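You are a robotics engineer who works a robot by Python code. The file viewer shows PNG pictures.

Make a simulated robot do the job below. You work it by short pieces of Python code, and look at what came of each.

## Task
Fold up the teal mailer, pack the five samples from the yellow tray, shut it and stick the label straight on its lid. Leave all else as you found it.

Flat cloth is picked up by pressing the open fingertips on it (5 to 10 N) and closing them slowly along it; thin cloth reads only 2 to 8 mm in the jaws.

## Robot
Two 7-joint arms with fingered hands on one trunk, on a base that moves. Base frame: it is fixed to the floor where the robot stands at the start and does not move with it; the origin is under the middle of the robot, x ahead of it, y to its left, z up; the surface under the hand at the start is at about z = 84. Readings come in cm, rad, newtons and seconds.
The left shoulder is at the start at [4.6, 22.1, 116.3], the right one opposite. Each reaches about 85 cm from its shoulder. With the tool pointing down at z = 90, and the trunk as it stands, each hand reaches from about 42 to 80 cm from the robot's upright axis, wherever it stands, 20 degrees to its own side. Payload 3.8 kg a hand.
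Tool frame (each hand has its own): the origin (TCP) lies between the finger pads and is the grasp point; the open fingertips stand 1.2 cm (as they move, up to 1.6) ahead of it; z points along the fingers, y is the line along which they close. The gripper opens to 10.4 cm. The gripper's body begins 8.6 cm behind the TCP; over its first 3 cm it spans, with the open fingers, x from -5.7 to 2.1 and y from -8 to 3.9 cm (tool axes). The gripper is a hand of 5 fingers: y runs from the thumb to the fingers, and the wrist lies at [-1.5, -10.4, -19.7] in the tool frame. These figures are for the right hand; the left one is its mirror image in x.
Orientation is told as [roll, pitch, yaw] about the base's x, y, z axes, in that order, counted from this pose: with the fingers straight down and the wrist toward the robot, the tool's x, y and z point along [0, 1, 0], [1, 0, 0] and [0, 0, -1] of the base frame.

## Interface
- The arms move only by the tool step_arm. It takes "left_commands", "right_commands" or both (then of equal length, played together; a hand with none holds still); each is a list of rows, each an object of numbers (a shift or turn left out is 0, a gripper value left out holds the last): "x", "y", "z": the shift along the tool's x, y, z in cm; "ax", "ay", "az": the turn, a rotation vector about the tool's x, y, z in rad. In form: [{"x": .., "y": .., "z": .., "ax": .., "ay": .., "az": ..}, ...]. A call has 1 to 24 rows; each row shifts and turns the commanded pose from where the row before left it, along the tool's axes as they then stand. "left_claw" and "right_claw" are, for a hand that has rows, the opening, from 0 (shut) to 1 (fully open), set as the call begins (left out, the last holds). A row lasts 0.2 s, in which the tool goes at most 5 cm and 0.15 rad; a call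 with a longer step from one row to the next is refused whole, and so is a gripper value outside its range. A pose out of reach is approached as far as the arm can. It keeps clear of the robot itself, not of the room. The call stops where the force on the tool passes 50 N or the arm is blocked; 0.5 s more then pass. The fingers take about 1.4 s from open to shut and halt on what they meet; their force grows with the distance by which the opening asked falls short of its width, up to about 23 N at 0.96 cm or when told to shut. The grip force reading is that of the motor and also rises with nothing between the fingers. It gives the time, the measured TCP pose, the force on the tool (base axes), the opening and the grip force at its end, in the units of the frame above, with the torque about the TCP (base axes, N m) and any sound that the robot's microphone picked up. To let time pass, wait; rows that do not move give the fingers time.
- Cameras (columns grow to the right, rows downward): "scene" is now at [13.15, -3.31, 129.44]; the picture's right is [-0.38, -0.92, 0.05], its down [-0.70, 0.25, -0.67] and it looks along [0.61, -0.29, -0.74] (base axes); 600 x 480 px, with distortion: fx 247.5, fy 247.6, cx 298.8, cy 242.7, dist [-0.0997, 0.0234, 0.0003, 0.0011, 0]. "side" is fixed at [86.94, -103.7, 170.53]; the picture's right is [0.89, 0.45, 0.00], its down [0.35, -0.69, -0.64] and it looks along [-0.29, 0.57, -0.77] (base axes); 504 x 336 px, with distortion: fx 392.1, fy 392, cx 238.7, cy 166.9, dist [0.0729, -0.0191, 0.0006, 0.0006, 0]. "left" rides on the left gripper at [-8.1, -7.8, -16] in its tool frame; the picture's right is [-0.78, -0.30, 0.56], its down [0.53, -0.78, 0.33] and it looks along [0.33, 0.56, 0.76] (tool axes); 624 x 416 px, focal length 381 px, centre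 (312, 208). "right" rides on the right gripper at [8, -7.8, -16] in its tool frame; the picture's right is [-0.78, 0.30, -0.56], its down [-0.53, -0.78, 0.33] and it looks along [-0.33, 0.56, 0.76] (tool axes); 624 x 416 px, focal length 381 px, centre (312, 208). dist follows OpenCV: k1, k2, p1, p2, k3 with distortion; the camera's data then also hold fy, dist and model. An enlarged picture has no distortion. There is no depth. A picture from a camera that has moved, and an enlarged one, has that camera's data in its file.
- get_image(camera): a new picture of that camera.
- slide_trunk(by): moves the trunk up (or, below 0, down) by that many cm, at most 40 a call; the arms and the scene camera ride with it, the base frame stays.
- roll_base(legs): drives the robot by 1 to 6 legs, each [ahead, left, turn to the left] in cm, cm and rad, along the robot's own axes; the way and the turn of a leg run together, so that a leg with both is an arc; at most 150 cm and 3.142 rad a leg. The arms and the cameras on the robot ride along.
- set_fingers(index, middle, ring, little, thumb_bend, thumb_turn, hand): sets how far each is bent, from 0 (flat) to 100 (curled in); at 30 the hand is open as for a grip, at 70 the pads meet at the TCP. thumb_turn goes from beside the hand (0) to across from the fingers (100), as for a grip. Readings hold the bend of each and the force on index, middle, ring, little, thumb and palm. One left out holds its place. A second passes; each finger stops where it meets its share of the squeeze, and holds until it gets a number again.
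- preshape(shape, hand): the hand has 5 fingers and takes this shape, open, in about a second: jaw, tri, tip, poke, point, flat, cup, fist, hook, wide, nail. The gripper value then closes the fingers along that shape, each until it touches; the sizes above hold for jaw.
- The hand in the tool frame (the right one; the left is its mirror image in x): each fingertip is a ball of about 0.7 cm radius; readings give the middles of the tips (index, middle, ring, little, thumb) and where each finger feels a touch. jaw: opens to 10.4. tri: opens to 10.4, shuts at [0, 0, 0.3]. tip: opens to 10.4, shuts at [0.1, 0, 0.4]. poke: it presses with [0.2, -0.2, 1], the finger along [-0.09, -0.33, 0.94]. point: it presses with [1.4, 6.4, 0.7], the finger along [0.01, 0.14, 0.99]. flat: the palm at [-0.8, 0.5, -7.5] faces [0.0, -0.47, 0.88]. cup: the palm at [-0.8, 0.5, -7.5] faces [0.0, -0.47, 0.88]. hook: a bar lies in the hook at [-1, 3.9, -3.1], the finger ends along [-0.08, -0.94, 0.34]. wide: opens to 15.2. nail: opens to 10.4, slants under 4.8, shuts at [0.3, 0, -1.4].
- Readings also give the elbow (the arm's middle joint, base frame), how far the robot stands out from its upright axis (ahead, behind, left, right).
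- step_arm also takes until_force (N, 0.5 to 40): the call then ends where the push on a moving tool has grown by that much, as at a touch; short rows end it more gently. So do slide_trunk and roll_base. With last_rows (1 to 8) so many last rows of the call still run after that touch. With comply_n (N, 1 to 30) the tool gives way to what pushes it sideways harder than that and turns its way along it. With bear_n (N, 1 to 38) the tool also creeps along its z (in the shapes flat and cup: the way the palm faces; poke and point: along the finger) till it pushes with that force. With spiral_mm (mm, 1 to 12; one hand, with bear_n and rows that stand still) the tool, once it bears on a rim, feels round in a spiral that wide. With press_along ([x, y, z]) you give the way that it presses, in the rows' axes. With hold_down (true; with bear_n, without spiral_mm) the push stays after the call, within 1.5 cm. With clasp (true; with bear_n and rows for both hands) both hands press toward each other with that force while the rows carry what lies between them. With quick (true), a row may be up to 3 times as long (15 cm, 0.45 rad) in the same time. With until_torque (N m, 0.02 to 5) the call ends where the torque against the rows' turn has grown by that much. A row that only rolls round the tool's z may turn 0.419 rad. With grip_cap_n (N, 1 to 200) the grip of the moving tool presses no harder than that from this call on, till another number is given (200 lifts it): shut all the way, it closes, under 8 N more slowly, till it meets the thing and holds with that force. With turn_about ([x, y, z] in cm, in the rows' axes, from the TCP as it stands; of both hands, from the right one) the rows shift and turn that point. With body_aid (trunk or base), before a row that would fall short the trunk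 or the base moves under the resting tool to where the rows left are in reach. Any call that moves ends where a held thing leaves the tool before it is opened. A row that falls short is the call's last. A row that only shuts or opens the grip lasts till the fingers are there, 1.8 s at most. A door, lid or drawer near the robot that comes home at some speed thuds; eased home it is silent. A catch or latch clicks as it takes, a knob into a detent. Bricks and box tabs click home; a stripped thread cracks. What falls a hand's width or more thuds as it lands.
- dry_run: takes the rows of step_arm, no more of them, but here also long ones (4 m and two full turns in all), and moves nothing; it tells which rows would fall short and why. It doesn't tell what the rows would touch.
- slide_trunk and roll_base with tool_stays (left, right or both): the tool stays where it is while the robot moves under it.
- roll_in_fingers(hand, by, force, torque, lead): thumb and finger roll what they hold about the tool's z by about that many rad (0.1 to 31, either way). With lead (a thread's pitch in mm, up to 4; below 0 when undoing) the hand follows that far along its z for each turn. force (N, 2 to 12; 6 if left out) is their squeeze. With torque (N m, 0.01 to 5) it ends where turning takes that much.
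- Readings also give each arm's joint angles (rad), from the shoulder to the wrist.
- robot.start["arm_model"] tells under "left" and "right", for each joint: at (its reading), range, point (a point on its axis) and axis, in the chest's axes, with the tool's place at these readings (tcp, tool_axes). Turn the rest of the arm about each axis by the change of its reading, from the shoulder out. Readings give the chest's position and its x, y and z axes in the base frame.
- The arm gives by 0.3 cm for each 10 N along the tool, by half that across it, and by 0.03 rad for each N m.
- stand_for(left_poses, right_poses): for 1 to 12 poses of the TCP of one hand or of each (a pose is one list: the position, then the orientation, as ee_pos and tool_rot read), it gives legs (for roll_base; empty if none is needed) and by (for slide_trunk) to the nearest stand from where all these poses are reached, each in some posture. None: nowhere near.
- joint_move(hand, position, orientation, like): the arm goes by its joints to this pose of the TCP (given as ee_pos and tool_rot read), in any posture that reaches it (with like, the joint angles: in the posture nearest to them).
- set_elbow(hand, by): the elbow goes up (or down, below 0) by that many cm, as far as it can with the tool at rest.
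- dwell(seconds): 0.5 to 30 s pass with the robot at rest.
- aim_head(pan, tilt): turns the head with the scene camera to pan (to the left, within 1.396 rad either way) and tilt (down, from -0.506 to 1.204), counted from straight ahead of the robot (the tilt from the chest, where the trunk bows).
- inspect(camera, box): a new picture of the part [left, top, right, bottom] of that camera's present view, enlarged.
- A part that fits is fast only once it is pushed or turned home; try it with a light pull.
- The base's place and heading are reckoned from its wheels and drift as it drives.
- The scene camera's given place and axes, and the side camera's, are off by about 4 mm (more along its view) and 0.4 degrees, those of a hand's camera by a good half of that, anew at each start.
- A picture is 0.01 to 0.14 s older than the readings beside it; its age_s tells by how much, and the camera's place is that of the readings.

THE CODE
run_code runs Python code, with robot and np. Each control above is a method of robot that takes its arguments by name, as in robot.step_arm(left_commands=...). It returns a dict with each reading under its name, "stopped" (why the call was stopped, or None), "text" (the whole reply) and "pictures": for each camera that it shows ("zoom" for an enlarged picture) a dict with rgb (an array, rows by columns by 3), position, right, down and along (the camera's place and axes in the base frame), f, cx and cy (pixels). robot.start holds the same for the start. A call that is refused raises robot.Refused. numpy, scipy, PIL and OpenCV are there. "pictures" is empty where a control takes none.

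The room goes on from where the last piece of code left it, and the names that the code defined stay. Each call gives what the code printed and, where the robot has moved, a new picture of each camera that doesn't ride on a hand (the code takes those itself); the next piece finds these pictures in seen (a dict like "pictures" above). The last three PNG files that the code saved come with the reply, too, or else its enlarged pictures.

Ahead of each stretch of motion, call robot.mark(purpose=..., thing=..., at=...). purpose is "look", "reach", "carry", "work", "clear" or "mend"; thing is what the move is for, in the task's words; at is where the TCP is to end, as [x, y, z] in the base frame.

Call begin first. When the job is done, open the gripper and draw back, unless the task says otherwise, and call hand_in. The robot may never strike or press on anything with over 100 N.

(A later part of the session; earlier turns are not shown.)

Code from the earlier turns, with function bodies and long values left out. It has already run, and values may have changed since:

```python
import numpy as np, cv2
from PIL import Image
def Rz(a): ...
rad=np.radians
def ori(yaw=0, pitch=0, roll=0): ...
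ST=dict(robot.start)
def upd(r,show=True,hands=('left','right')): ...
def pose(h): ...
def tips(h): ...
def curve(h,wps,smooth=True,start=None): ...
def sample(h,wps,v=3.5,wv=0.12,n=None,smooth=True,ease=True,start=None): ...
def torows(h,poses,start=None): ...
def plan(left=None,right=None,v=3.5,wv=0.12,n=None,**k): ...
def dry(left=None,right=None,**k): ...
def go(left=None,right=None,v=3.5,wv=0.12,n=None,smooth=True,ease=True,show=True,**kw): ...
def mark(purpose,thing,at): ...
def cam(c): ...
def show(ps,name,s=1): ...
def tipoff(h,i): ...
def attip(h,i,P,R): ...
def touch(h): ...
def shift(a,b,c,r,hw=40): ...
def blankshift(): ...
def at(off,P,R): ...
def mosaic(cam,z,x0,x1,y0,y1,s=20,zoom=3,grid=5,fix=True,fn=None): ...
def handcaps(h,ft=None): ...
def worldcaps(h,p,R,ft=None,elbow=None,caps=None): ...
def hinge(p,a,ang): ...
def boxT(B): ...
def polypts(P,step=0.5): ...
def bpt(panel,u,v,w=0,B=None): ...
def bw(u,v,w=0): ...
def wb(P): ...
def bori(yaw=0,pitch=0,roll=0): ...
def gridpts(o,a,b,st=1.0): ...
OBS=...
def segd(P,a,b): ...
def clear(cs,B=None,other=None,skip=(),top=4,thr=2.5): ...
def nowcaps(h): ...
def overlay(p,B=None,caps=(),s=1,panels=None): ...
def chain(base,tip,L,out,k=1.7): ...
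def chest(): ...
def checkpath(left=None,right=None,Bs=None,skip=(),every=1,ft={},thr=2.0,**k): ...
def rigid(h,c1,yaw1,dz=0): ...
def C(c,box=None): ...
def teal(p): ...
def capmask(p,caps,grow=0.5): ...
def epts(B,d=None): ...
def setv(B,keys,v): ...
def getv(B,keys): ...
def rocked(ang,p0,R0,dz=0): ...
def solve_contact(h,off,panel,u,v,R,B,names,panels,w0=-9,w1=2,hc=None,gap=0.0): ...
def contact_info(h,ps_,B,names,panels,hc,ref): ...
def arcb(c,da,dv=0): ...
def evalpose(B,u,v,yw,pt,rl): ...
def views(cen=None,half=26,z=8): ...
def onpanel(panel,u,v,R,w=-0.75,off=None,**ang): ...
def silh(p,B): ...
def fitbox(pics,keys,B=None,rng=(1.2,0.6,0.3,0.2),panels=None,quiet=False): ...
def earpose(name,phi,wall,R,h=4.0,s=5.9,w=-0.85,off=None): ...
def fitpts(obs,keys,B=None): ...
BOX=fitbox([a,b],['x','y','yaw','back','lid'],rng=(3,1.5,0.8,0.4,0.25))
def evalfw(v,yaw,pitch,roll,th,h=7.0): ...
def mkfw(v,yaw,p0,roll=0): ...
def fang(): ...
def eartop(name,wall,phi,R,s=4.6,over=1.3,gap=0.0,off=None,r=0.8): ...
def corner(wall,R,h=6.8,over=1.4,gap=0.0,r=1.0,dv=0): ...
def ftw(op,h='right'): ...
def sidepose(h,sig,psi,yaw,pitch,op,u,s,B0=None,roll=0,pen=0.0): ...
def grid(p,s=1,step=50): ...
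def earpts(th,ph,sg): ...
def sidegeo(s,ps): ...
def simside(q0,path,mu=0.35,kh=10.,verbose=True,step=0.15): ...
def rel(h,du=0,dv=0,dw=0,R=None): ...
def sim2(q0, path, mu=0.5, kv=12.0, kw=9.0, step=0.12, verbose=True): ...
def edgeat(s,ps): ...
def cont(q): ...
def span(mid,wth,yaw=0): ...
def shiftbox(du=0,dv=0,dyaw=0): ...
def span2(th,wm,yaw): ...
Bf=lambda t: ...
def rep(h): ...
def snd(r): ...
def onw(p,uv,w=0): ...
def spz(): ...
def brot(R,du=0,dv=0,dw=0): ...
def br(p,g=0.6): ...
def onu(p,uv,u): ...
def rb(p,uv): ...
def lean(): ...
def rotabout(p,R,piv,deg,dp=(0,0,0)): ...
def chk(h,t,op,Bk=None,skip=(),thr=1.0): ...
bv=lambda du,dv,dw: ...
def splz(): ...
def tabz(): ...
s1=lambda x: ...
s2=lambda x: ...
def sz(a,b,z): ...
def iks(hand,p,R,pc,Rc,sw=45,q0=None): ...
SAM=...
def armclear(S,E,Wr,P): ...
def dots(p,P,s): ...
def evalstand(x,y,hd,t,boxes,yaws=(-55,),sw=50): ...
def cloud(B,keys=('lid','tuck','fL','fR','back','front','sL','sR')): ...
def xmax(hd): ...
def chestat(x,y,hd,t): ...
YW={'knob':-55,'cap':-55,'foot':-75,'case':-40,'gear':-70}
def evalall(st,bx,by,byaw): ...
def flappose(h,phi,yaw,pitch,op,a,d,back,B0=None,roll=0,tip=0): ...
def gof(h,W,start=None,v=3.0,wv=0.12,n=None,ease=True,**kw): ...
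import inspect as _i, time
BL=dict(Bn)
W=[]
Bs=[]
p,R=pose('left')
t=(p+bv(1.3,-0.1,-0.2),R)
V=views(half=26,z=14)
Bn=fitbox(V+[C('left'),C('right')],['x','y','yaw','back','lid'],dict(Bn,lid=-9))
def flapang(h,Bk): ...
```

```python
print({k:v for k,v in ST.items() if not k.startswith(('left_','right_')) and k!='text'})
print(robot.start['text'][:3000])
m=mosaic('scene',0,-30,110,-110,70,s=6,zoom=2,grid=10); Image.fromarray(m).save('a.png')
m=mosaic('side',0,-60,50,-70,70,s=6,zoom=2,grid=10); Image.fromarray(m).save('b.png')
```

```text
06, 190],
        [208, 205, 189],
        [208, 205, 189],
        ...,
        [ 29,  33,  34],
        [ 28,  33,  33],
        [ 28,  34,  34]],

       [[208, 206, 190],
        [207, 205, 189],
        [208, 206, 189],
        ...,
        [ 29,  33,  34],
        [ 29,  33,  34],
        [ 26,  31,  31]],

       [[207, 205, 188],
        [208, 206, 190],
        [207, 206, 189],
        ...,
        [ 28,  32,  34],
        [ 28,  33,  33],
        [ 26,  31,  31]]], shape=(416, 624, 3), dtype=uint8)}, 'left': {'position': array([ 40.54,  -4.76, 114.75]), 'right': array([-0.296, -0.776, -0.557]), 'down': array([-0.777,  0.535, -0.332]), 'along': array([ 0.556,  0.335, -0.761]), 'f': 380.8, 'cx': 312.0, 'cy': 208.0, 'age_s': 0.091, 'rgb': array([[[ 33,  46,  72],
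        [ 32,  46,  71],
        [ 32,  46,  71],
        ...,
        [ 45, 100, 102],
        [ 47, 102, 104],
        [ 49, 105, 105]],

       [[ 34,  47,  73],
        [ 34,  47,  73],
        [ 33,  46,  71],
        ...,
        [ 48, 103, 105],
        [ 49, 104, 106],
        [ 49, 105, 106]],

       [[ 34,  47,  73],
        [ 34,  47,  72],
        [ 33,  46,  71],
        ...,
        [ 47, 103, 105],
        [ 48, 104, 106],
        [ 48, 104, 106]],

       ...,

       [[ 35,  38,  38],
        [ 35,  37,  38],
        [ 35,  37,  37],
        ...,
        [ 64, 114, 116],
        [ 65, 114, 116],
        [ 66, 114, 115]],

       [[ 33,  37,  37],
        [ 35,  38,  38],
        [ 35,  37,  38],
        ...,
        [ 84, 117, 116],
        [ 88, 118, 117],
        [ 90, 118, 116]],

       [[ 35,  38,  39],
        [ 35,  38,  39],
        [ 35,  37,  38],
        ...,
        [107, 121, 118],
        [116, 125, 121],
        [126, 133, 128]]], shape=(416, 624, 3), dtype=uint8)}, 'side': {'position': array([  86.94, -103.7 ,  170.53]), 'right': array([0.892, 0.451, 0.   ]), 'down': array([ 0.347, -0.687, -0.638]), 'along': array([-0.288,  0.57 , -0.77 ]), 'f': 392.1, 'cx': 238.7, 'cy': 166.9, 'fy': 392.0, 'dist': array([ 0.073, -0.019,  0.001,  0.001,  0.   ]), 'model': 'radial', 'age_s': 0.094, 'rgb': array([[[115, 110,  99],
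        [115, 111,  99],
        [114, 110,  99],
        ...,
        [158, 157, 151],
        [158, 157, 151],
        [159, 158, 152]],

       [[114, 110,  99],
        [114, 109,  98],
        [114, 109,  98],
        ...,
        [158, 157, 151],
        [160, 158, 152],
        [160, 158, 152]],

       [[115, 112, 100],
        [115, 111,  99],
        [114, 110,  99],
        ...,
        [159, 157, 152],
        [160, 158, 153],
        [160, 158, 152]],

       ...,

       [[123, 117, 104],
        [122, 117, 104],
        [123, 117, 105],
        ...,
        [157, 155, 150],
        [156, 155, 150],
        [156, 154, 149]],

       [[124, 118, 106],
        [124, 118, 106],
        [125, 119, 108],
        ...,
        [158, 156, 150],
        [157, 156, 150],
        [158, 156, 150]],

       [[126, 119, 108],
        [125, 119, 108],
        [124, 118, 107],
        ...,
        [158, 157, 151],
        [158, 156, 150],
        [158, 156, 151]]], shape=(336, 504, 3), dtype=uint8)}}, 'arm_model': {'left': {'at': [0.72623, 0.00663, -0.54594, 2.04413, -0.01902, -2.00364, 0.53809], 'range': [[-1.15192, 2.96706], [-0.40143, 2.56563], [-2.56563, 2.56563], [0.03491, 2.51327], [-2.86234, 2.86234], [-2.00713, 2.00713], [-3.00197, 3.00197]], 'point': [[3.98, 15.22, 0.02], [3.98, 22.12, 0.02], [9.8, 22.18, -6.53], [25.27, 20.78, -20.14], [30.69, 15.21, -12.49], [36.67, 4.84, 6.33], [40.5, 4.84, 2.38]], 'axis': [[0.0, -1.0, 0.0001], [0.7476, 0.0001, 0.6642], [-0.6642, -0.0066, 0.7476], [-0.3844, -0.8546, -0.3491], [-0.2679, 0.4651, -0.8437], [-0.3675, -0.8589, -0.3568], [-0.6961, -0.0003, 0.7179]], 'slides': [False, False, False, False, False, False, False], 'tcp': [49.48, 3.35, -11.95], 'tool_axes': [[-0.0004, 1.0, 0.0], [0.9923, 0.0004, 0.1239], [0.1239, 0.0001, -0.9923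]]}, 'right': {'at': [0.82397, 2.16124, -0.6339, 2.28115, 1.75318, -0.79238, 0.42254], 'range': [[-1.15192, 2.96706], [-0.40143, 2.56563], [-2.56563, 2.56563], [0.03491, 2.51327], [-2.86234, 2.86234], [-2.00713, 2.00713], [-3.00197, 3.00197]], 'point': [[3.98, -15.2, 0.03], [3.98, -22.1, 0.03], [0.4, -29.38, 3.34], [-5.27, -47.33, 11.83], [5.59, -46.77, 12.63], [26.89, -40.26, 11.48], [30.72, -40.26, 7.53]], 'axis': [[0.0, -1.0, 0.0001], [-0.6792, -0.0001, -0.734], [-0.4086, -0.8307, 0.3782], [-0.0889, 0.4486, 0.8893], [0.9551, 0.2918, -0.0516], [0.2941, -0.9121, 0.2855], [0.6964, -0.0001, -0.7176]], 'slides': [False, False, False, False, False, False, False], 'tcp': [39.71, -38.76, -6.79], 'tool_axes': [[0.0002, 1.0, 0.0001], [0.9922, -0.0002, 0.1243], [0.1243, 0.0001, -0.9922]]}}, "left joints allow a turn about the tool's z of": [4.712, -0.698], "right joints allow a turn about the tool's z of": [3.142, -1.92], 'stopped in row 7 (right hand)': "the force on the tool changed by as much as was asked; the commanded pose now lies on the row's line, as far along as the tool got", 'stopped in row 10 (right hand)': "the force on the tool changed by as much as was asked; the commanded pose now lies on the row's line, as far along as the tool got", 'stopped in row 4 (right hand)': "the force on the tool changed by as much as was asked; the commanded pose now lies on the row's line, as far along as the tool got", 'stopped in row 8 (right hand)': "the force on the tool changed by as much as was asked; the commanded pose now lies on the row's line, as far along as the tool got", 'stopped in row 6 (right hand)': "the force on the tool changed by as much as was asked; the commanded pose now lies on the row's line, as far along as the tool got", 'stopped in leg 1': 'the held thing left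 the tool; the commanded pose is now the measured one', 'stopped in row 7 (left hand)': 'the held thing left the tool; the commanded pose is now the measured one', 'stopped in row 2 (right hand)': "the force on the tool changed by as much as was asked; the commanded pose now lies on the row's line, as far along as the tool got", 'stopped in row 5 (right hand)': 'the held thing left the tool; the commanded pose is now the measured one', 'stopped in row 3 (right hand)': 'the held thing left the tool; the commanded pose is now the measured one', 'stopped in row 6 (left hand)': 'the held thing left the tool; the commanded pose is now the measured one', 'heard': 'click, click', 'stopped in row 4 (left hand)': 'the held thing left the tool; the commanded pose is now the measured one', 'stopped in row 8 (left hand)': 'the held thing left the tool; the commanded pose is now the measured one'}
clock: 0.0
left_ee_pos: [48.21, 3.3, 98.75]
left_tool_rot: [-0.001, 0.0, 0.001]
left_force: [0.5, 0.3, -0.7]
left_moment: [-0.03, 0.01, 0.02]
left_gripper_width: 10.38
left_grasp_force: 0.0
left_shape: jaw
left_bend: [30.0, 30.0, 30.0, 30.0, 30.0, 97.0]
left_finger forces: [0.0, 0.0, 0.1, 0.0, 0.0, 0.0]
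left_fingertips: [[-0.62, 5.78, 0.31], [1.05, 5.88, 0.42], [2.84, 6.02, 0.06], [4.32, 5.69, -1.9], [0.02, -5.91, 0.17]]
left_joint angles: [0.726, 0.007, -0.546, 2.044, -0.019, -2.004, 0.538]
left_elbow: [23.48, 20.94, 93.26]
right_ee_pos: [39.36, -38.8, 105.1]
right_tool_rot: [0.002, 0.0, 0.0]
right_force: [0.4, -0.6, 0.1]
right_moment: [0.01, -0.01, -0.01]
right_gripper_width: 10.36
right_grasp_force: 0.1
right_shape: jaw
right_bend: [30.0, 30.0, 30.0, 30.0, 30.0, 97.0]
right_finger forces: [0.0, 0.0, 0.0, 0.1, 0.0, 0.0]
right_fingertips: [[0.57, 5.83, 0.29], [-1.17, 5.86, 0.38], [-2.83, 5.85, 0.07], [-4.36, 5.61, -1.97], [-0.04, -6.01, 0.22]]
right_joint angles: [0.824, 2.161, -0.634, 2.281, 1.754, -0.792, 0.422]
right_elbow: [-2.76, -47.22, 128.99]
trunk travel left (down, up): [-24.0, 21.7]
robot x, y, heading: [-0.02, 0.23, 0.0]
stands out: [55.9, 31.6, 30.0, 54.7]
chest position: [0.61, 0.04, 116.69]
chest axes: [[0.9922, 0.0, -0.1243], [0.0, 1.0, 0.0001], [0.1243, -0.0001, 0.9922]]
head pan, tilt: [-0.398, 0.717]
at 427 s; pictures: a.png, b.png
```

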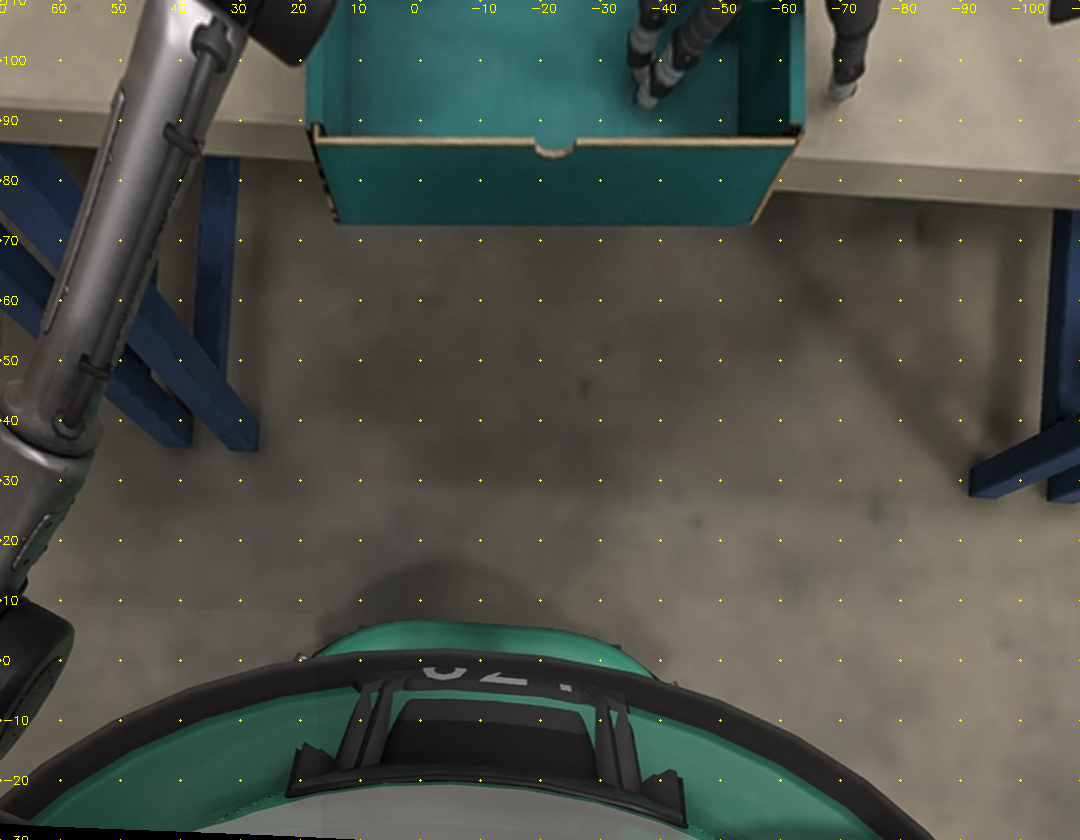

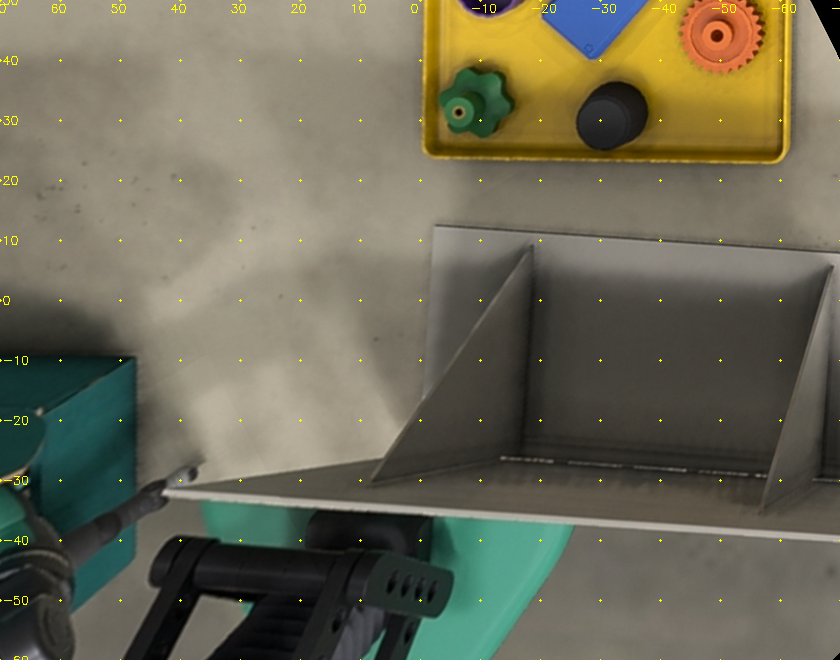

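```python
import itertools
t0=time.time()
def trayeval(st,sws=(45,62),yws=None):
    pc,Rc=chestat(st[0],st[1],rad(st[2]),st[3]); out={}; 
    for k in ('gear','foot','knob','cap','case'):
        best=None
        for sw in sws:
            q,e,S,E,Wr,s=iks('left',np.array(SAM[k]),ori((yws or YW)[k],3),pc,Rc,sw)
            c=armclear(S,E,Wr,OBS['card']); 
            o=(c,e,np.linalg.norm(Wr-S),S,E,Wr,q)
            out.setdefault(k,[]).append(o)
    return out
res={}
for hd in(-45,-60,-75,-90):
    for y in(-42,-36,-30,-24):
        for t in(0,6):
            x=28.1+0.066*(y-15)-2.5-xmax(hd); st=(round(x,1),y,hd,t); o=trayeval(st); res[st]=o
            print(st,'card',[round(min(a[0] for a in o[k]),1) for k in o],'r',[round(o[k][0][2]) for k in o],'e',round(max(a[1] for k in o for a in o[k]),1),'elb knob',o['knob'][1][4].round())
print(time.time()-t0)
```

```text
(np.float64(-2.2), -42, -45, 0) card [np.float64(2.1), np.float64(6.6), np.float64(6.1), np.float64(13.7), np.float64(7.1)] r [60, 50, 43, 53, 54] e 0.0 elb knob [ 39. -17. 102.]
(np.float64(-2.2), -42, -45, 6) card [np.float64(-2.3), np.float64(5.1), np.float64(6.1), np.float64(12.3), np.float64(4.9)] r [62, 53, 46, 56, 57] e 0.5 elb knob [ 38. -18. 106.]
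(np.float64(-1.8), -36, -45, 0) card [np.float64(-1.7), np.float64(6.7), np.float64(6.1), np.float64(14.2), np.float64(7.0)] r [62, 53, 45, 55, 57] e 0.9 elb knob [ 42. -16. 102.]
(np.float64(-1.8), -36, -45, 6) card [np.float64(-2.4), np.float64(5.2), np.float64(6.1), np.float64(12.8), np.float64(4.1)] r [62, 56, 49, 58, 60] e 3.2 elb knob [ 40. -17. 107.]
(np.float64(-1.4), -30, -45, 0) card [np.float64(-0.1), np.float64(6.4), np.float64(6.1), np.float64(14.3), np.float64(5.6)] r [62, 57, 48, 57, 61] e 3.8 elb knob [ 43. -16. 103.]
(np.float64(-1.4), -30, -45, 6) card [np.float64(-0.9), np.float64(4.5), np.float64(6.1), np.float64(12.6), np.float64(2.0)] r [62, 60, 51, 60, 62] e 6.3 elb knob [ 41. -16. 107.]
(np.float64(-1.0), -24, -45, 0) card [np.float64(1.5), np.float64(5.3), np.float64(6.1), np.float64(13.9), np.float64(3.9)] r [62, 61, 52, 60, 62] e 7.1 elb knob [ 44. -15. 103.]
(np.float64(-1.0), -24, -45, 6) card [np.float64(0.8), np.float64(2.4), np.float64(6.1), np.float64(11.1), np.float64(3.7)] r [62, 62, 55, 62, 62] e 9.7 elb knob [ 42. -16. 108.]
(np.float64(-0.8), -42, -60, 0) card [np.float64(6.5), np.float64(7.3), np.float64(6.1), np.float64(14.3), np.float64(8.7)] r [54, 44, 37, 47, 48] e 0.0 elb knob [ 40. -17. 102.]
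(np.float64(-0.8), -42, -60, 6) card [np.float64(3.5), np.float64(6.1), np.float64(6.1), np.float64(13.1), np.float64(6.9)] r [57, 47, 41, 50, 51] e 0.0 elb knob [ 38. -18. 106.]
(np.float64(-0.4), -36, -60, 0) card [np.float64(6.1), np.float64(7.8), np.float64(6.1), np.float64(15.0), np.float64(9.1)] r [57, 47, 39, 49, 51] e 0.0 elb knob [ 43. -16. 102.]
(np.float64(-0.4), -36, -60, 6) card [np.float64(2.3), np.float64(6.6), np.float64(6.1), np.float64(14.0), np.float64(7.3)] r [60, 50, 43, 52, 54] e 0.0 elb knob [ 42. -16. 106.]
(np.float64(-0.0), -30, -60, 0) card [np.float64(3.9), np.float64(7.9), np.float64(6.1), np.float64(15.0), np.float64(9.1)] r [61, 50, 42, 51, 54] e 0.0 elb knob [ 46. -15. 102.]
(np.float64(-0.0), -30, -60, 6) card [np.float64(-0.6), np.float64(6.7), np.float64(6.1), np.float64(14.5), np.float64(7.0)] r [62, 54, 45, 54, 58] e 1.2 elb knob [ 44. -15. 106.]
(np.float64(0.4), -24, -60, 0) card [np.float64(1.0), np.float64(7.8), np.float64(6.1), np.float64(15.0), np.float64(8.4)] r [62, 54, 45, 54, 58] e 2.0 elb knob [ 48. -14. 103.]
(np.float64(0.4), -24, -60, 6) card [np.float64(0.5), np.float64(6.3), np.float64(6.1), np.float64(14.6), np.float64(5.3)] r [62, 57, 49, 57, 61] e 4.4 elb knob [ 46. -15. 107.]
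(np.float64(2.1), -42, -75, 0) card [np.float64(8.5), np.float64(7.6), np.float64(6.1), np.float64(14.2), np.float64(9.3)] r [47, 38, 32, 42, 42] e 0.0 elb knob [ 38. -18. 103.]
(np.float64(2.1), -42, -75, 6) card [np.float64(6.4), np.float64(7.2), np.float64(6.1), np.float64(13.2), np.float64(7.8)] r [50, 41, 36, 45, 45] e 0.1 elb knob [ 38. -18. 108.]
(np.float64(2.5), -36, -75, 0) card [np.float64(9.4), np.float64(8.1), np.float64(6.1), np.float64(15.0), np.float64(10.2)] r [50, 41, 34, 43, 45] e 0.0 elb knob [ 43. -16. 103.]
(np.float64(2.5), -36, -75, 6) card [np.float64(6.9), np.float64(7.3), np.float64(6.1), np.float64(14.4), np.float64(8.8)] r [53, 44, 37, 46, 48] e 0.0 elb knob [ 42. -16. 106.]
(np.float64(2.9), -30, -75, 0) card [np.float64(9.2), np.float64(8.1), np.float64(6.1), np.float64(15.0), np.float64(10.7)] r [54, 44, 36, 45, 48] e 0.0 elb knob [ 47. -14. 102.]
(np.float64(2.9), -30, -75, 6) card [np.float64(6.4), np.float64(7.8), np.float64(6.1), np.float64(15.0), np.float64(9.2)] r [57, 47, 39, 48, 51] e 0.0 elb knob [ 46. -15. 106.]
(np.float64(3.3), -24, -75, 0) card [np.float64(8.0), np.float64(8.1), np.float64(6.1), np.float64(15.0), np.float64(10.7)] r [58, 47, 39, 48, 51] e 0.0 elb knob [ 50. -14. 102.]
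(np.float64(3.3), -24, -75, 6) card [np.float64(4.2), np.float64(8.0), np.float64(6.1), np.float64(15.0), np.float64(9.2)] r [61, 51, 42, 51, 55] e 0.0 elb knob [ 49. -14. 106.]
(np.float64(6.3), -42, -90, 0) card [np.float64(5.8), np.float64(7.2), np.float64(6.3), np.float64(11.1), np.float64(9.1)] r [41, 33, 29, 38, 37] e 0.5 elb knob [ 48. -37. 136.]
(np.float64(6.3), -42, -90, 6) card [np.float64(7.4), np.float64(7.0), np.float64(6.1), np.float64(12.5), np.float64(7.8)] r [44, 36, 31, 40, 40] e 0.1 elb knob [ 48. -23. 128.]
(np.float64(6.7), -36, -90, 0) card [np.float64(8.9), np.float64(8.1), np.float64(6.1), np.float64(14.4), np.float64(10.6)] r [44, 35, 29, 38, 39] e 0.0 elb knob [ 40. -17. 103.]
(np.float64(6.7), -36, -90, 6) card [np.float64(9.0), np.float64(7.9), np.float64(6.1), np.float64(14.2), np.float64(9.3)] r [47, 38, 32, 41, 42] e 0.1 elb knob [ 48. -17. 119.]
(np.float64(7.1), -30, -90, 0) card [np.float64(11.6), np.float64(8.1), np.float64(6.1), np.float64(15.0), np.float64(11.5)] r [47, 37, 30, 39, 41] e 0.0 elb knob [ 46. -15. 103.]
(np.float64(7.1), -30, -90, 6) card [np.float64(9.5), np.float64(8.1), np.float64(6.1), np.float64(15.0), np.float64(10.3)] r [50, 41, 33, 42, 45] e 0.0 elb knob [ 48. -14. 110.]
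(np.float64(7.5), -24, -90, 0) card [np.float64(11.6), np.float64(8.1), np.float64(6.1), np.float64(15.0), np.float64(11.7)] r [51, 41, 32, 42, 45] e 0.0 elb knob [ 51. -14. 103.]
(np.float64(7.5), -24, -90, 6) card [np.float64(9.4), np.float64(8.1), np.float64(6.1), np.float64(15.0), np.float64(10.7)] r [54, 44, 36, 44, 48] e 0.0 elb knob [ 50. -14. 106.]
59.24505615234375
at 427 s; pictures: none, as the robot has not moved
```

```python
def boxat(bx,by,byaw): return dict(BOX,c=np.array([bx,by,84.35]),yaw=rad(byaw),fL=88,fR=88,back=85,lid=0)
CLs={(bx,by,yw):cloud(boxat(bx,by,yw)) for bx in(46,50,54,58,62) for by in(-16,-11,-6,-2) for yw in(0,)}
for st in [(-0.8,-42,-60,0),(-0.4,-36,-60,0),(2.1,-42,-75,0),(2.5,-36,-75,0),(-2.2,-42,-45,0)]:
    o=[v for k,v in res.items() if k[1:]==st[1:]][0]
    print(st, {k:o[k][1][4].round().tolist() for k in o})
    for by in(-16,-11,-6,-2):
        print('  by',by,[round(min(armclear(a[3],a[4],a[5],CLs[(bx,by,0)]) for k in o for a in o[k]),1) for bx in(46,50,54,58,62)])
t0=time.time()
for st in [(-0.8,-42,-60,0),(-0.4,-36,-60,0),(2.1,-42,-75,0)]:
    pc,Rc=chestat(st[0],st[1],rad(st[2]),st[3])
    for bx,by in[(54,-6),(58,-11),(50,-2)]:
        for hy in(-20,20):
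            o=[]
            for v in(6,-6):
                q,e,S,E,Wr,s=iks('left',np.array([bx-1,by+v,86.3]),ori(hy,0),pc,Rc,50,q0=np.array([0.0,1.2,0.3,1.3,0.,-1.2,0.])); o.append('e%.1f r%d sw%d q%s elb%s'%(e,np.linalg.norm(Wr-S),s,q.round(1),E.round()))
            print(st,bx,by,hy,o)
print(time.time()-t0)
```

```text
(-0.8, -42, -60, 0) {'gear': [48.0, -37.0, 105.0], 'foot': [45.0, -26.0, 102.0], 'knob': [40.0, -17.0, 102.0], 'cap': [44.0, -22.0, 103.0], 'case': [46.0, -29.0, 103.0]}
  by -16 [np.float64(-3.8), np.float64(-1.9), np.float64(-1.0), np.float64(1.8), np.float64(4.8)]
  by -11 [np.float64(-2.5), np.float64(-0.8), np.float64(0.4), np.float64(2.9), np.float64(6.1)]
  by -6 [np.float64(-2.4), np.float64(-0.5), np.float64(2.7), np.float64(4.9), np.float64(7.7)]
  by -2 [np.float64(0.2), np.float64(1.7), np.float64(4.3), np.float64(7.4), np.float64(9.7)]
(-0.4, -36, -60, 0) {'gear': [47.0, -37.0, 106.0], 'foot': [47.0, -25.0, 103.0], 'knob': [43.0, -16.0, 102.0], 'cap': [46.0, -21.0, 104.0], 'case': [48.0, -28.0, 104.0]}
  by -16 [np.float64(-5.1), np.float64(-2.4), np.float64(-1.0), np.float64(0.8), np.float64(3.9)]
  by -11 [np.float64(-3.6), np.float64(-2.4), np.float64(-0.2), np.float64(1.5), np.float64(4.4)]
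  by -6 [np.float64(-2.8), np.float64(-2.4), np.float64(-0.3), np.float64(2.7), np.float64(5.4)]
  by -2 [np.float64(-1.4), np.float64(-1.2), np.float64(0.9), np.float64(4.0), np.float64(7.3)]
(2.1, -42, -75, 0) {'gear': [51.0, -35.0, 104.0], 'foot': [46.0, -26.0, 102.0], 'knob': [38.0, -18.0, 103.0], 'cap': [44.0, -22.0, 103.0], 'case': [48.0, -28.0, 103.0]}
  by -16 [np.float64(-5.3), np.float64(-2.6), np.float64(-1.8), np.float64(0.2), np.float64(3.2)]
  by -11 [np.float64(-2.6), np.float64(-1.3), np.float64(-0.0), np.float64(2.4), np.float64(5.5)]
  by -6 [np.float64(-1.2), np.float64(1.3), np.float64(2.7), np.float64(4.9), np.float64(7.7)]
  by -2 [np.float64(1.6), np.float64(3.5), np.float64(5.9), np.float64(7.7), np.float64(9.8)]
(2.5, -36, -75, 0) {'gear': [52.0, -35.0, 104.0], 'foot': [49.0, -25.0, 102.0], 'knob': [43.0, -16.0, 103.0], 'cap': [47.0, -20.0, 103.0], 'case': [50.0, -27.0, 103.0]}
  by -16 [np.float64(-5.7), np.float64(-3.8), np.float64(-2.2), np.float64(-1.1), np.float64(1.2)]
  by -11 [np.float64(-4.9), np.float64(-2.4), np.float64(-1.5), np.float64(-0.1), np.float64(2.6)]
  by -6 [np.float64(-3.7), np.float64(-2.4), np.float64(-0.0), np.float64(1.6), np.float64(4.3)]
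  by -2 [np.float64(-1.2), np.float64(-0.9), np.float64(1.3), np.float64(4.2), np.float64(6.4)]
(-2.2, -42, -45, 0) {'gear': [43.0, -40.0, 107.0], 'foot': [43.0, -27.0, 103.0], 'knob': [39.0, -17.0, 102.0], 'cap': [43.0, -23.0, 104.0], 'case': [43.0, -31.0, 104.0]}
  by -16 [np.float64(-2.1), np.float64(-0.5), np.float64(1.3), np.float64(4.1), np.float64(7.4)]
  by -11 [np.float64(-2.1), np.float64(-0.4), np.float64(2.4), np.float64(4.7), np.float64(7.8)]
  by -6 [np.float64(-2.0), np.float64(-0.2), np.float64(3.0), np.float64(6.6), np.float64(9.4)]
  by -2 [np.float64(0.4), np.float64(1.8), np.float64(4.5), np.float64(7.4), np.float64(10.4)]
(-0.8, -42, -60, 0) 54 -6 -20 ['e0.0 r47 sw50 q[-0.9  0.2  1.7  1.6  1.4 -1.3 -0.8] elb[ 15. -11. 101.]', 'e0.0 r37 sw49 q[-0.8  0.   1.5  2.   1.3 -1.3 -0.5] elb[ 12. -13.  99.]']
(-0.8, -42, -60, 0) 54 -6 20 ['e0.0 r40 sw49 q[-0.8  0.   1.6  1.9  0.9 -1.2  0.1] elb[ 12. -12.  99.]', 'e0.0 r31 sw49 q[-0.8 -0.   1.4  2.3  0.7 -1.3  0.4] elb[ 11. -14.  99.]']
(-0.8, -42, -60, 0) 58 -11 -20 ['e0.0 r45 sw49 q[-0.8  0.2  1.6  1.7  1.4 -1.3 -0.6] elb[ 17. -10. 100.]', 'e0.0 r36 sw49 q[-0.8  0.1  1.4  2.1  1.2 -1.2 -0.3] elb[ 16. -12.  99.]']
(-0.8, -42, -60, 0) 58 -11 20 ['e0.0 r39 sw49 q[-0.8  0.1  1.5  2.   0.8 -1.2  0.3] elb[ 15. -12.  99.]', 'e0.0 r32 sw50 q[-0.8  0.1  1.3  2.3  0.6 -1.3  0.6] elb[ 15. -12.  99.]']
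(-0.8, -42, -60, 0) 50 -2 -20 ['e0.0 r48 sw49 q[-0.9  0.1  1.8  1.5  1.5 -1.4 -0.9] elb[ 14. -11. 101.]', 'e0.0 r38 sw50 q[-0.8 -0.1  1.6  2.   1.4 -1.3 -0.6] elb[  9. -14.  99.]']
(-0.8, -42, -60, 0) 50 -2 20 ['e0.0 r42 sw49 q[-0.8 -0.   1.7  1.8  1.  -1.2 -0.1] elb[ 10. -13.  99.]', 'e0.0 r32 sw49 q[-0.8 -0.2  1.5  2.2  0.8 -1.2  0.3] elb[  7. -16.  99.]']
(-0.4, -36, -60, 0) 54 -6 -20 ['e0.0 r42 sw49 q[-0.8  0.1  1.6  1.9  1.4 -1.3 -0.6] elb[ 13.  -6. 100.]', 'e0.0 r33 sw49 q[-0.8 -0.   1.4  2.2  1.2 -1.2 -0.3] elb[12. -7. 99.]']
(-0.4, -36, -60, 0) 54 -6 20 ['e0.0 r35 sw49 q[-0.8 -0.   1.5  2.1  0.8 -1.2  0.3] elb[11. -8. 99.]', 'e0.0 r28 sw49 q[-0.8 -0.   1.3  2.4  0.6 -1.3  0.6] elb[11. -7. 99.]']
(-0.4, -36, -60, 0) 58 -11 -20 ['e0.0 r40 sw49 q[-0.8  0.2  1.5  1.9  1.3 -1.2 -0.5] elb[16. -5. 99.]', 'e0.0 r33 sw50 q[-0.8  0.2  1.3  2.2  1.  -1.2 -0.1] elb[16. -6. 99.]']
(-0.4, -36, -60, 0) 58 -11 20 ['e0.0 r35 sw49 q[-0.8  0.1  1.4  2.1  0.7 -1.3  0.5] elb[15. -6. 99.]', 'e0.0 r29 sw50 q[-0.8  0.2  1.2  2.4  0.5 -1.4  0.8] elb[18. -6. 99.]']
(-0.4, -36, -60, 0) 50 -2 -20 ['e0.0 r43 sw49 q[-0.8 -0.   1.7  1.8  1.4 -1.3 -0.8] elb[ 11.  -7. 100.]', 'e0.0 r33 sw49 q[-0.8 -0.1  1.6  2.2  1.3 -1.3 -0.5] elb[ 8. -9. 99.]']
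(-0.4, -36, -60, 0) 50 -2 20 ['e0.0 r36 sw50 q[-0.8 -0.1  1.6  2.1  0.9 -1.2  0.1] elb[ 8. -9. 99.]', 'e0.0 r27 sw50 q[-0.8 -0.2  1.4  2.4  0.7 -1.3  0.4] elb[  7. -10.  99.]']
(2.1, -42, -75, 0) 54 -6 -20 ['e0.0 r50 sw50 q[-0.9 -0.1  1.9  1.4  1.5 -1.4 -1. ] elb[ 19. -16. 101.]', 'e0.0 r39 sw49 q[-0.8 -0.3  1.8  1.9  1.4 -1.3 -0.7] elb[ 14. -20.  99.]']
(2.1, -42, -75, 0) 54 -6 20 ['e0.0 r43 sw49 q[-0.8 -0.2  1.9  1.8  1.  -1.2 -0.1] elb[ 15. -19.  99.]', 'e0.0 r33 sw46 q[-0.7 -0.4  1.8  2.2  0.8 -1.3  0.2] elb[ 12. -22.  97.]']
(2.1, -42, -75, 0) 58 -11 -20 ['e0.0 r47 sw49 q[-0.9 -0.   1.9  1.6  1.4 -1.3 -0.8] elb[ 20. -16. 101.]', 'e0.0 r38 sw49 q[-0.8 -0.2  1.7  2.   1.3 -1.3 -0.5] elb[ 16. -19.  99.]']
(2.1, -42, -75, 0) 58 -11 20 ['e0.0 r41 sw49 q[-0.8 -0.2  1.8  1.9  0.9 -1.2  0.1] elb[ 16. -18.  99.]', 'e0.0 r32 sw49 q[-0.8 -0.2  1.6  2.2  0.7 -1.3  0.4] elb[ 15. -20.  98.]']
(2.1, -42, -75, 0) 50 -2 -20 ['e0.0 r52 sw49 q[-0.9 -0.1  2.   1.3  1.5 -1.5 -1.1] elb[ 18. -16. 102.]', 'e0.0 r41 sw49 q[-0.8 -0.3  1.9  1.9  1.4 -1.4 -0.8] elb[ 13. -20.  99.]']
(2.1, -42, -75, 0) 50 -2 20 ['e0.0 r45 sw50 q[-0.8 -0.3  2.   1.7  1.1 -1.2 -0.3] elb[ 14. -19. 100.]', 'e0.0 r35 sw35 q[-0.5 -0.4  2.1  2.1  0.9 -1.4 -0.1] elb[ 13. -26.  93.]']
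5.469340801239014
at 427 s; pictures: none, as the robot has not moved
```

```python
CLs={(bx,by,yw):cloud(boxat(bx,by,yw)) for bx in(62,65,68,71) for by in(-12,-16,-20,-24) for yw in(0,-15)}
res[(-1.2,-40,-55,0)]=trayeval((-1.2,-40,-55,0))
for st in [(-0.8,-42,-60,0),(-1.2,-40,-55,0)]:
    o=[v for k,v in res.items() if k[1:]==st[1:]][0]
    print(st,'card',[round(min(a[0] for a in o[k]),1) for k in o],'r',[round(o[k][0][2]) for k in o]); print({k:o[k][0][6].round(1).tolist() for k in o})
    for yw in(0,-15):
      for by in(-12,-16,-20,-24):
        print('  yaw',yw,'by',by,[float(round(min(armclear(a[3],a[4],a[5],CLs[(bx,by,yw)]) for k in o for a in o[k]),1)) for bx in(62,65,68,71)])
for st in [(-0.8,-42,-60,0),(-1.2,-40,-55,0)]:
    pc,Rc=chestat(st[0],st[1],rad(st[2]),st[3])
    for bx,by in[(65,-16),(68,-20)]:
        for hy in(-30,0):
            o=[]
            for v in(6,-6):
                q,e,S,E,Wr,s=iks('left',np.array([bx-1,by+v,86.3]),ori(hy,0),pc,Rc,50,q0=np.array([0.0,1.2,0.3,1.3,0.,-1.2,0.])); o.append('e%.1f r%d sw%d q%s elb%s'%(e,np.linalg.norm(Wr-S),s,q.round(1),E.round()))
            print(st,bx,by,hy,o)
```

```text
(-0.8, -42, -60, 0) card [np.float64(6.5), np.float64(7.3), np.float64(6.1), np.float64(14.3), np.float64(8.7)] r [54, 44, 37, 47, 48]
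{'gear': [0.8, 0.8, -0.3, 1.3, 1.0, -1.1, -0.2], 'foot': [0.2, 0.8, 0.1, 1.8, 1.0, -1.2, -0.2], 'knob': [-0.2, 0.8, 0.5, 2.0, 0.8, -1.2, 0.1], 'cap': [0.1, 0.9, 0.4, 1.6, 1.0, -1.1, -0.1], 'case': [0.4, 0.8, -0.0, 1.6, 0.6, -1.2, 0.4]}
  yaw 0 by -12 [5.9, 8.3, 10.6, 12.9]
  yaw 0 by -16 [4.8, 7.3, 9.4, 11.3]
  yaw 0 by -20 [4.4, 6.4, 7.9, 9.6]
  yaw 0 by -24 [4.0, 6.0, 7.0, 8.3]
  yaw -15 by -12 [4.2, 6.6, 9.0, 11.2]
  yaw -15 by -16 [3.1, 5.7, 8.2, 10.4]
  yaw -15 by -20 [2.3, 4.6, 7.1, 8.8]
  yaw -15 by -24 [1.3, 3.6, 5.9, 7.4]
(-1.2, -40, -55, 0) card [np.float64(5.3), np.float64(7.3), np.float64(6.1), np.float64(14.4), np.float64(8.4)] r [57, 47, 40, 49, 51]
{'gear': [1.0, 0.6, -0.5, 1.0, 1.0, -1.0, -0.2], 'foot': [0.5, 0.8, -0.2, 1.6, 1.0, -1.2, -0.2], 'knob': [0.0, 0.8, 0.2, 2.0, 0.8, -1.2, 0.1], 'cap': [0.4, 0.9, 0.0, 1.5, 0.9, -1.1, -0.1], 'case': [0.7, 0.8, -0.3, 1.4, 0.6, -1.1, 0.4]}
  yaw 0 by -12 [5.8, 8.4, 10.7, 13.0]
  yaw 0 by -16 [5.4, 7.5, 9.2, 11.1]
  yaw 0 by -20 [5.0, 6.5, 7.9, 9.5]
  yaw 0 by -24 [3.8, 6.2, 7.1, 8.3]
  yaw -15 by -12 [3.9, 6.2, 8.8, 11.3]
  yaw -15 by -16 [3.2, 5.7, 8.4, 10.4]
  yaw -15 by -20 [3.0, 5.2, 7.1, 8.8]
  yaw -15 by -24 [1.1, 3.4, 5.8, 7.4]
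(-0.8, -42, -60, 0) 65 -16 -30 ['e0.0 r48 sw49 q[-0.8  0.4  1.5  1.6  1.4 -1.3 -0.7] elb[ 24. -10. 101.]', 'e0.0 r41 sw49 q[-0.8  0.4  1.3  1.9  1.2 -1.2 -0.3] elb[ 24. -11. 100.]']
(-0.8, -42, -60, 0) 65 -16 0 ['e0.0 r43 sw49 q[-0.8  0.3  1.5  1.8  1.  -1.2  0. ] elb[ 21. -10. 100.]', 'e0.0 r37 sw49 q[-0.8  0.4  1.3  2.1  0.8 -1.2  0.4] elb[ 23. -11.  99.]']
(-0.8, -42, -60, 0) 68 -20 -30 ['e0.0 r47 sw49 q[-0.8  0.5  1.4  1.6  1.3 -1.2 -0.6] elb[ 26. -10. 101.]', 'e0.0 r42 sw49 q[-0.7  0.5  1.2  1.8  1.1 -1.2 -0.2] elb[ 27. -12. 100.]']
(-0.8, -42, -60, 0) 68 -20 0 ['e0.0 r43 sw50 q[-0.8  0.4  1.4  1.8  0.9 -1.2  0.1] elb[ 24. -11. 100.]', 'e0.0 r38 sw49 q[-0.7  0.5  1.2  2.   0.7 -1.3  0.5] elb[ 27. -12.  99.]']
(-1.2, -40, -55, 0) 65 -16 -30 ['e0.0 r46 sw49 q[-0.8  0.5  1.4  1.6  1.3 -1.2 -0.6] elb[ 23.  -6. 101.]', 'e0.0 r40 sw49 q[-0.7  0.5  1.2  1.9  1.1 -1.2 -0.2] elb[24. -7. 99.]']
(-1.2, -40, -55, 0) 65 -16 0 ['e0.0 r42 sw49 q[-0.8  0.5  1.3  1.9  0.9 -1.2  0.1] elb[ 21.  -7. 100.]', 'e0.0 r37 sw49 q[-0.7  0.5  1.1  2.1  0.7 -1.3  0.5] elb[24. -8. 99.]']
(-1.2, -40, -55, 0) 68 -20 -30 ['e0.0 r46 sw50 q[-0.7  0.6  1.3  1.6  1.3 -1.2 -0.5] elb[ 26.  -7. 101.]', 'e0.0 r42 sw49 q[-0.6  0.7  1.1  1.9  1.1 -1.2 -0.1] elb[ 28.  -8. 100.]']
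(-1.2, -40, -55, 0) 68 -20 0 ['e0.0 r42 sw49 q[-0.7  0.6  1.2  1.8  0.8 -1.2  0.3] elb[ 25.  -7. 100.]', 'e0.0 r38 sw49 q[-0.6  0.7  1.   2.   0.6 -1.3  0.6] elb[28. -9. 99.]']
at 427 s; pictures: none, as the robot has not moved
```

```python
BL=dict(BOX); W=[]
for phi,yaw,pitch,op,a,d,back,lid in [(150,20,37,4.5,8.2,5.2,86.5,-6),(122,36,35,4.5,8.2,5.2,87,-3),(98,50,33,4.5,8.0,5.2,87,-1),(76,62,30,4.5,8.0,5.2,87,-1)]:
    t,Bk,who,w=flappose('left',phi,yaw,pitch,op,a,d,back,B0=dict(BL,lid=lid))
    print(phi,who,round(w,2),end=' '); chk('left',t,op,Bk,thr=1.5); W.append(t)
mark('work','teal mailer: left lid flap',W[-1][0])
r=go(left=W,n=15); rep('left');rep('right')
V=views(half=26,z=14)
Bn=fitbox(V+[C('left'),C('right')],['x','y','yaw','back','lid','fL'],dict(BOX,back=86,lid=-1,fL=89))
show([overlay(p,Bn) for p in V],'a.png',1); show([C('left'),overlay(C('left'),Bn)],'c.png',1)
```

```text
150 f0c -0.9 [ 4.7  9.1 15.3] op 4.5 idx [ 6.9  7.6 16.8] th [ 2.6  9.9 13.3] [(0.0, 'f0c', 'fL')] ik 0.0 [ 0.27  0.47 -0.45  2.15  0.03 -0.87  0.5 ]
122 f0c -0.9 [ 3.1 11.7 15.5] op 4.5 idx [ 4.8  9.7 16.9] th [ 1.2 13.1 13.5] [(0.0, 'f0b', 'fL')] ik 0.0 [ 0.28  0.75 -0.37  2.14  0.64 -0.68  0.19]
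98 f0b -1.05 [ 2.8 14.4 15.2] op 4.5 idx [ 4.1 12.  16.5] th [ 1.3 16.3 13.4] [(0.0, 'f0b', 'fL')] ik 0.0 [ 0.25  0.62 -0.13  2.    1.22 -0.88 -0.49]
76 f0b -1.2 [ 3.9 16.8 15.3] op 4.5 idx [ 4.6 14.1 16.5] th [ 2.7 19.  13.6] [(0.0, 'f0b', 'fL')] ik 0.0 [ 0.39  0.46  0.    1.79  1.37 -1.26 -0.8 ]
t 430.3 stopped: None {'right_still pressing with': 28, 'right_touch': [None, [-0.78, 6.21, 1.05], None, None, None], "left joints allow a turn about the tool's z of": [2.618, -0.349]}
  left [33.85, 2.53, 99.84] [  0.  -29.8 -61.6] F [0.6, -0.1, -0.2] w 4.46 ff [0.0, 0.0, 0.1, 0.0, 0.1, 0.0] elb [ -3.  35. 108.]
left tcp [ 3.95 16.81 15.49] touch [[4.63, 13.44, 16.07], [6.94, 13.67, 18.0], None, None, None] F [0.6, -0.1, -0.2] [0.0, 0.0, 0.1, 0.0, 0.1, 0.0]
right tcp [ -0.82 -11.9    1.06] touch [None, [0.06, -5.71, -0.03], None, None, None] F [-2.9, -4.1, 28.1] [0.0, 28.3, 0.1, 0.0, 0.0, 0.1]
{'x': 29.83, 'y': -14.17, 'yaw': -0.14, 'back': 86.81, 'lid': -4.02, 'fL': 92.79} n 636 med 0.085
at 430 s; pictures: scene, side, a.png, c.png
```

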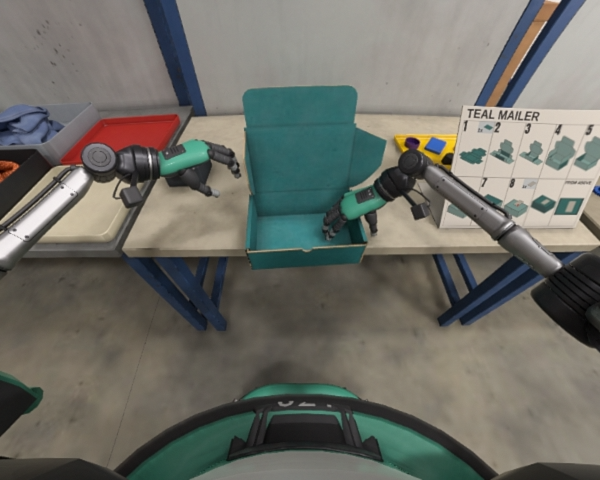

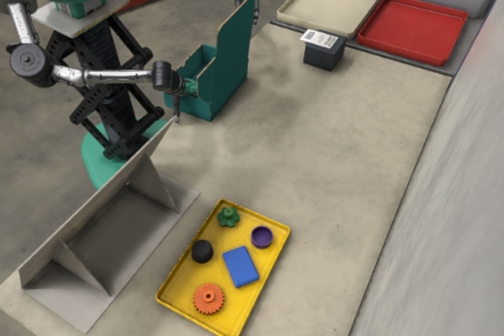

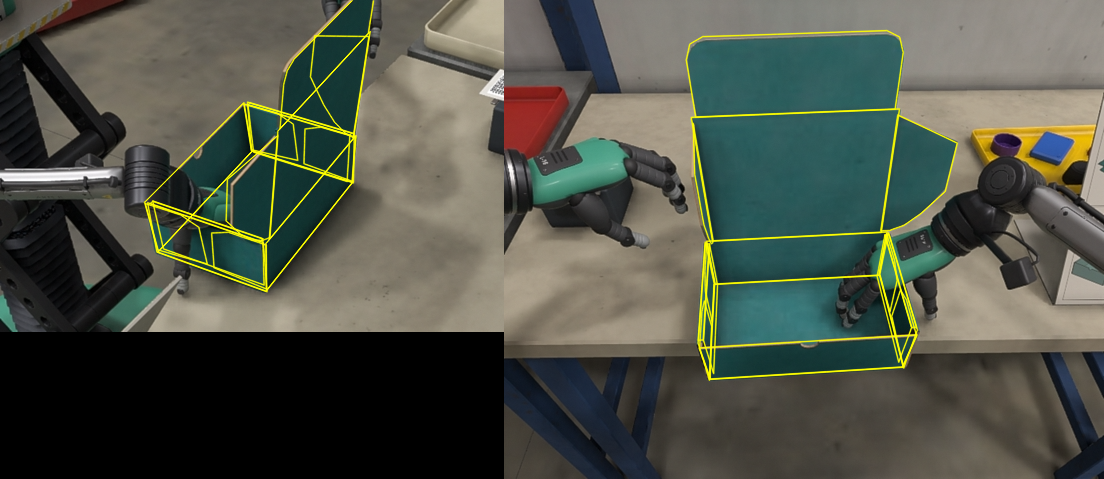

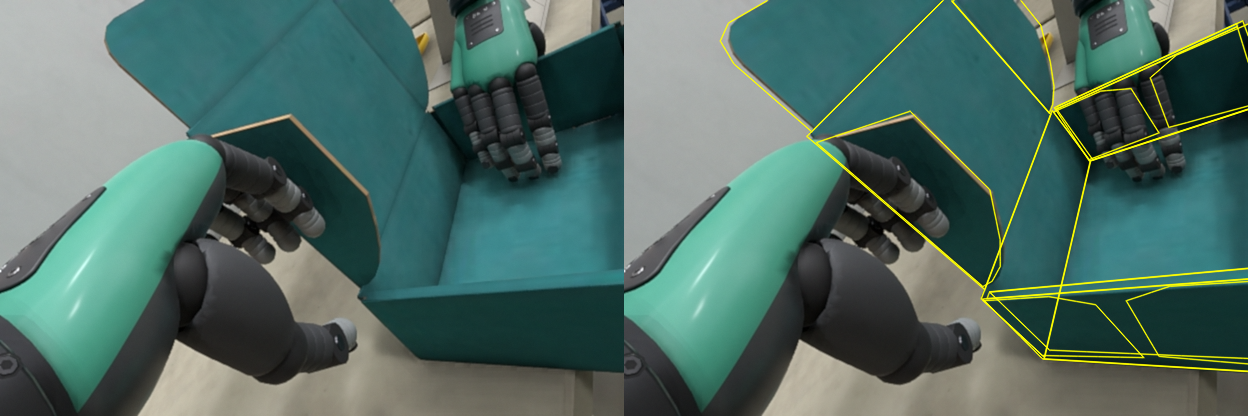

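```python
BOX.update({k:Bn[k] for k in('c','yaw','back','lid','fL')})
p,R=pose('right'); W=[(p+bv(1.0,0.1,0.7),R),(p+bv(7.9,0.9,0.8),R)]
checkpath(right=W,skip=('base','sR','pR','iR','back','table','fR','lid','ebR','efR'),thr=5,v=1.6)
mark('carry','teal mailer',W[-1][0]-[0,0,0.8])
r=go(right=W,v=1.6); rep('right')
Bg=dict(BOX,c=BOX['c']+bv(7.7,0.8,0))
V=views(cen=Bg['c']+[0,0,12],half=26)
Bn=fitbox(V+[C('left'),C('right')],['x','y','yaw','back','lid','fL','fR'],Bg)
show([overlay(p,Bn) for p in V],'a.png',1); show([overlay(C('left'),Bn),overlay(C('right'),Bn)],'c.png',1)
```

```text
t 431.9 stopped: None {'right_touch': [None, [-1.03, 6.46, 1.07], None, None, None], "right joints allow a turn about the tool's z of": [3.316, -0.349]}
  right [36.75, -25.05, 85.54] [-0.4  1.4 89.9] F [-5.0, 1.1, 16.8] w 10.49 ff [0.0, 17.8, 0.0, 0.0, 0.1, 0.0] elb [  6. -42. 109.]
  off target right [-0.18  0.24 -0.67]
right tcp [  6.94 -10.86   1.19] touch [None, [7.98, -4.43, -0.03], None, None, None] F [-5.0, 1.1, 16.8] [0.0, 17.8, 0.0, 0.0, 0.1, 0.0]
{'x': 36.62, 'y': -13.03, 'yaw': 1.5, 'back': 85.39, 'lid': -1.75, 'fL': 92.67, 'fR': 15.88} n 776 med 0.073
at 432 s; pictures: scene, side, a.png, c.png
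```

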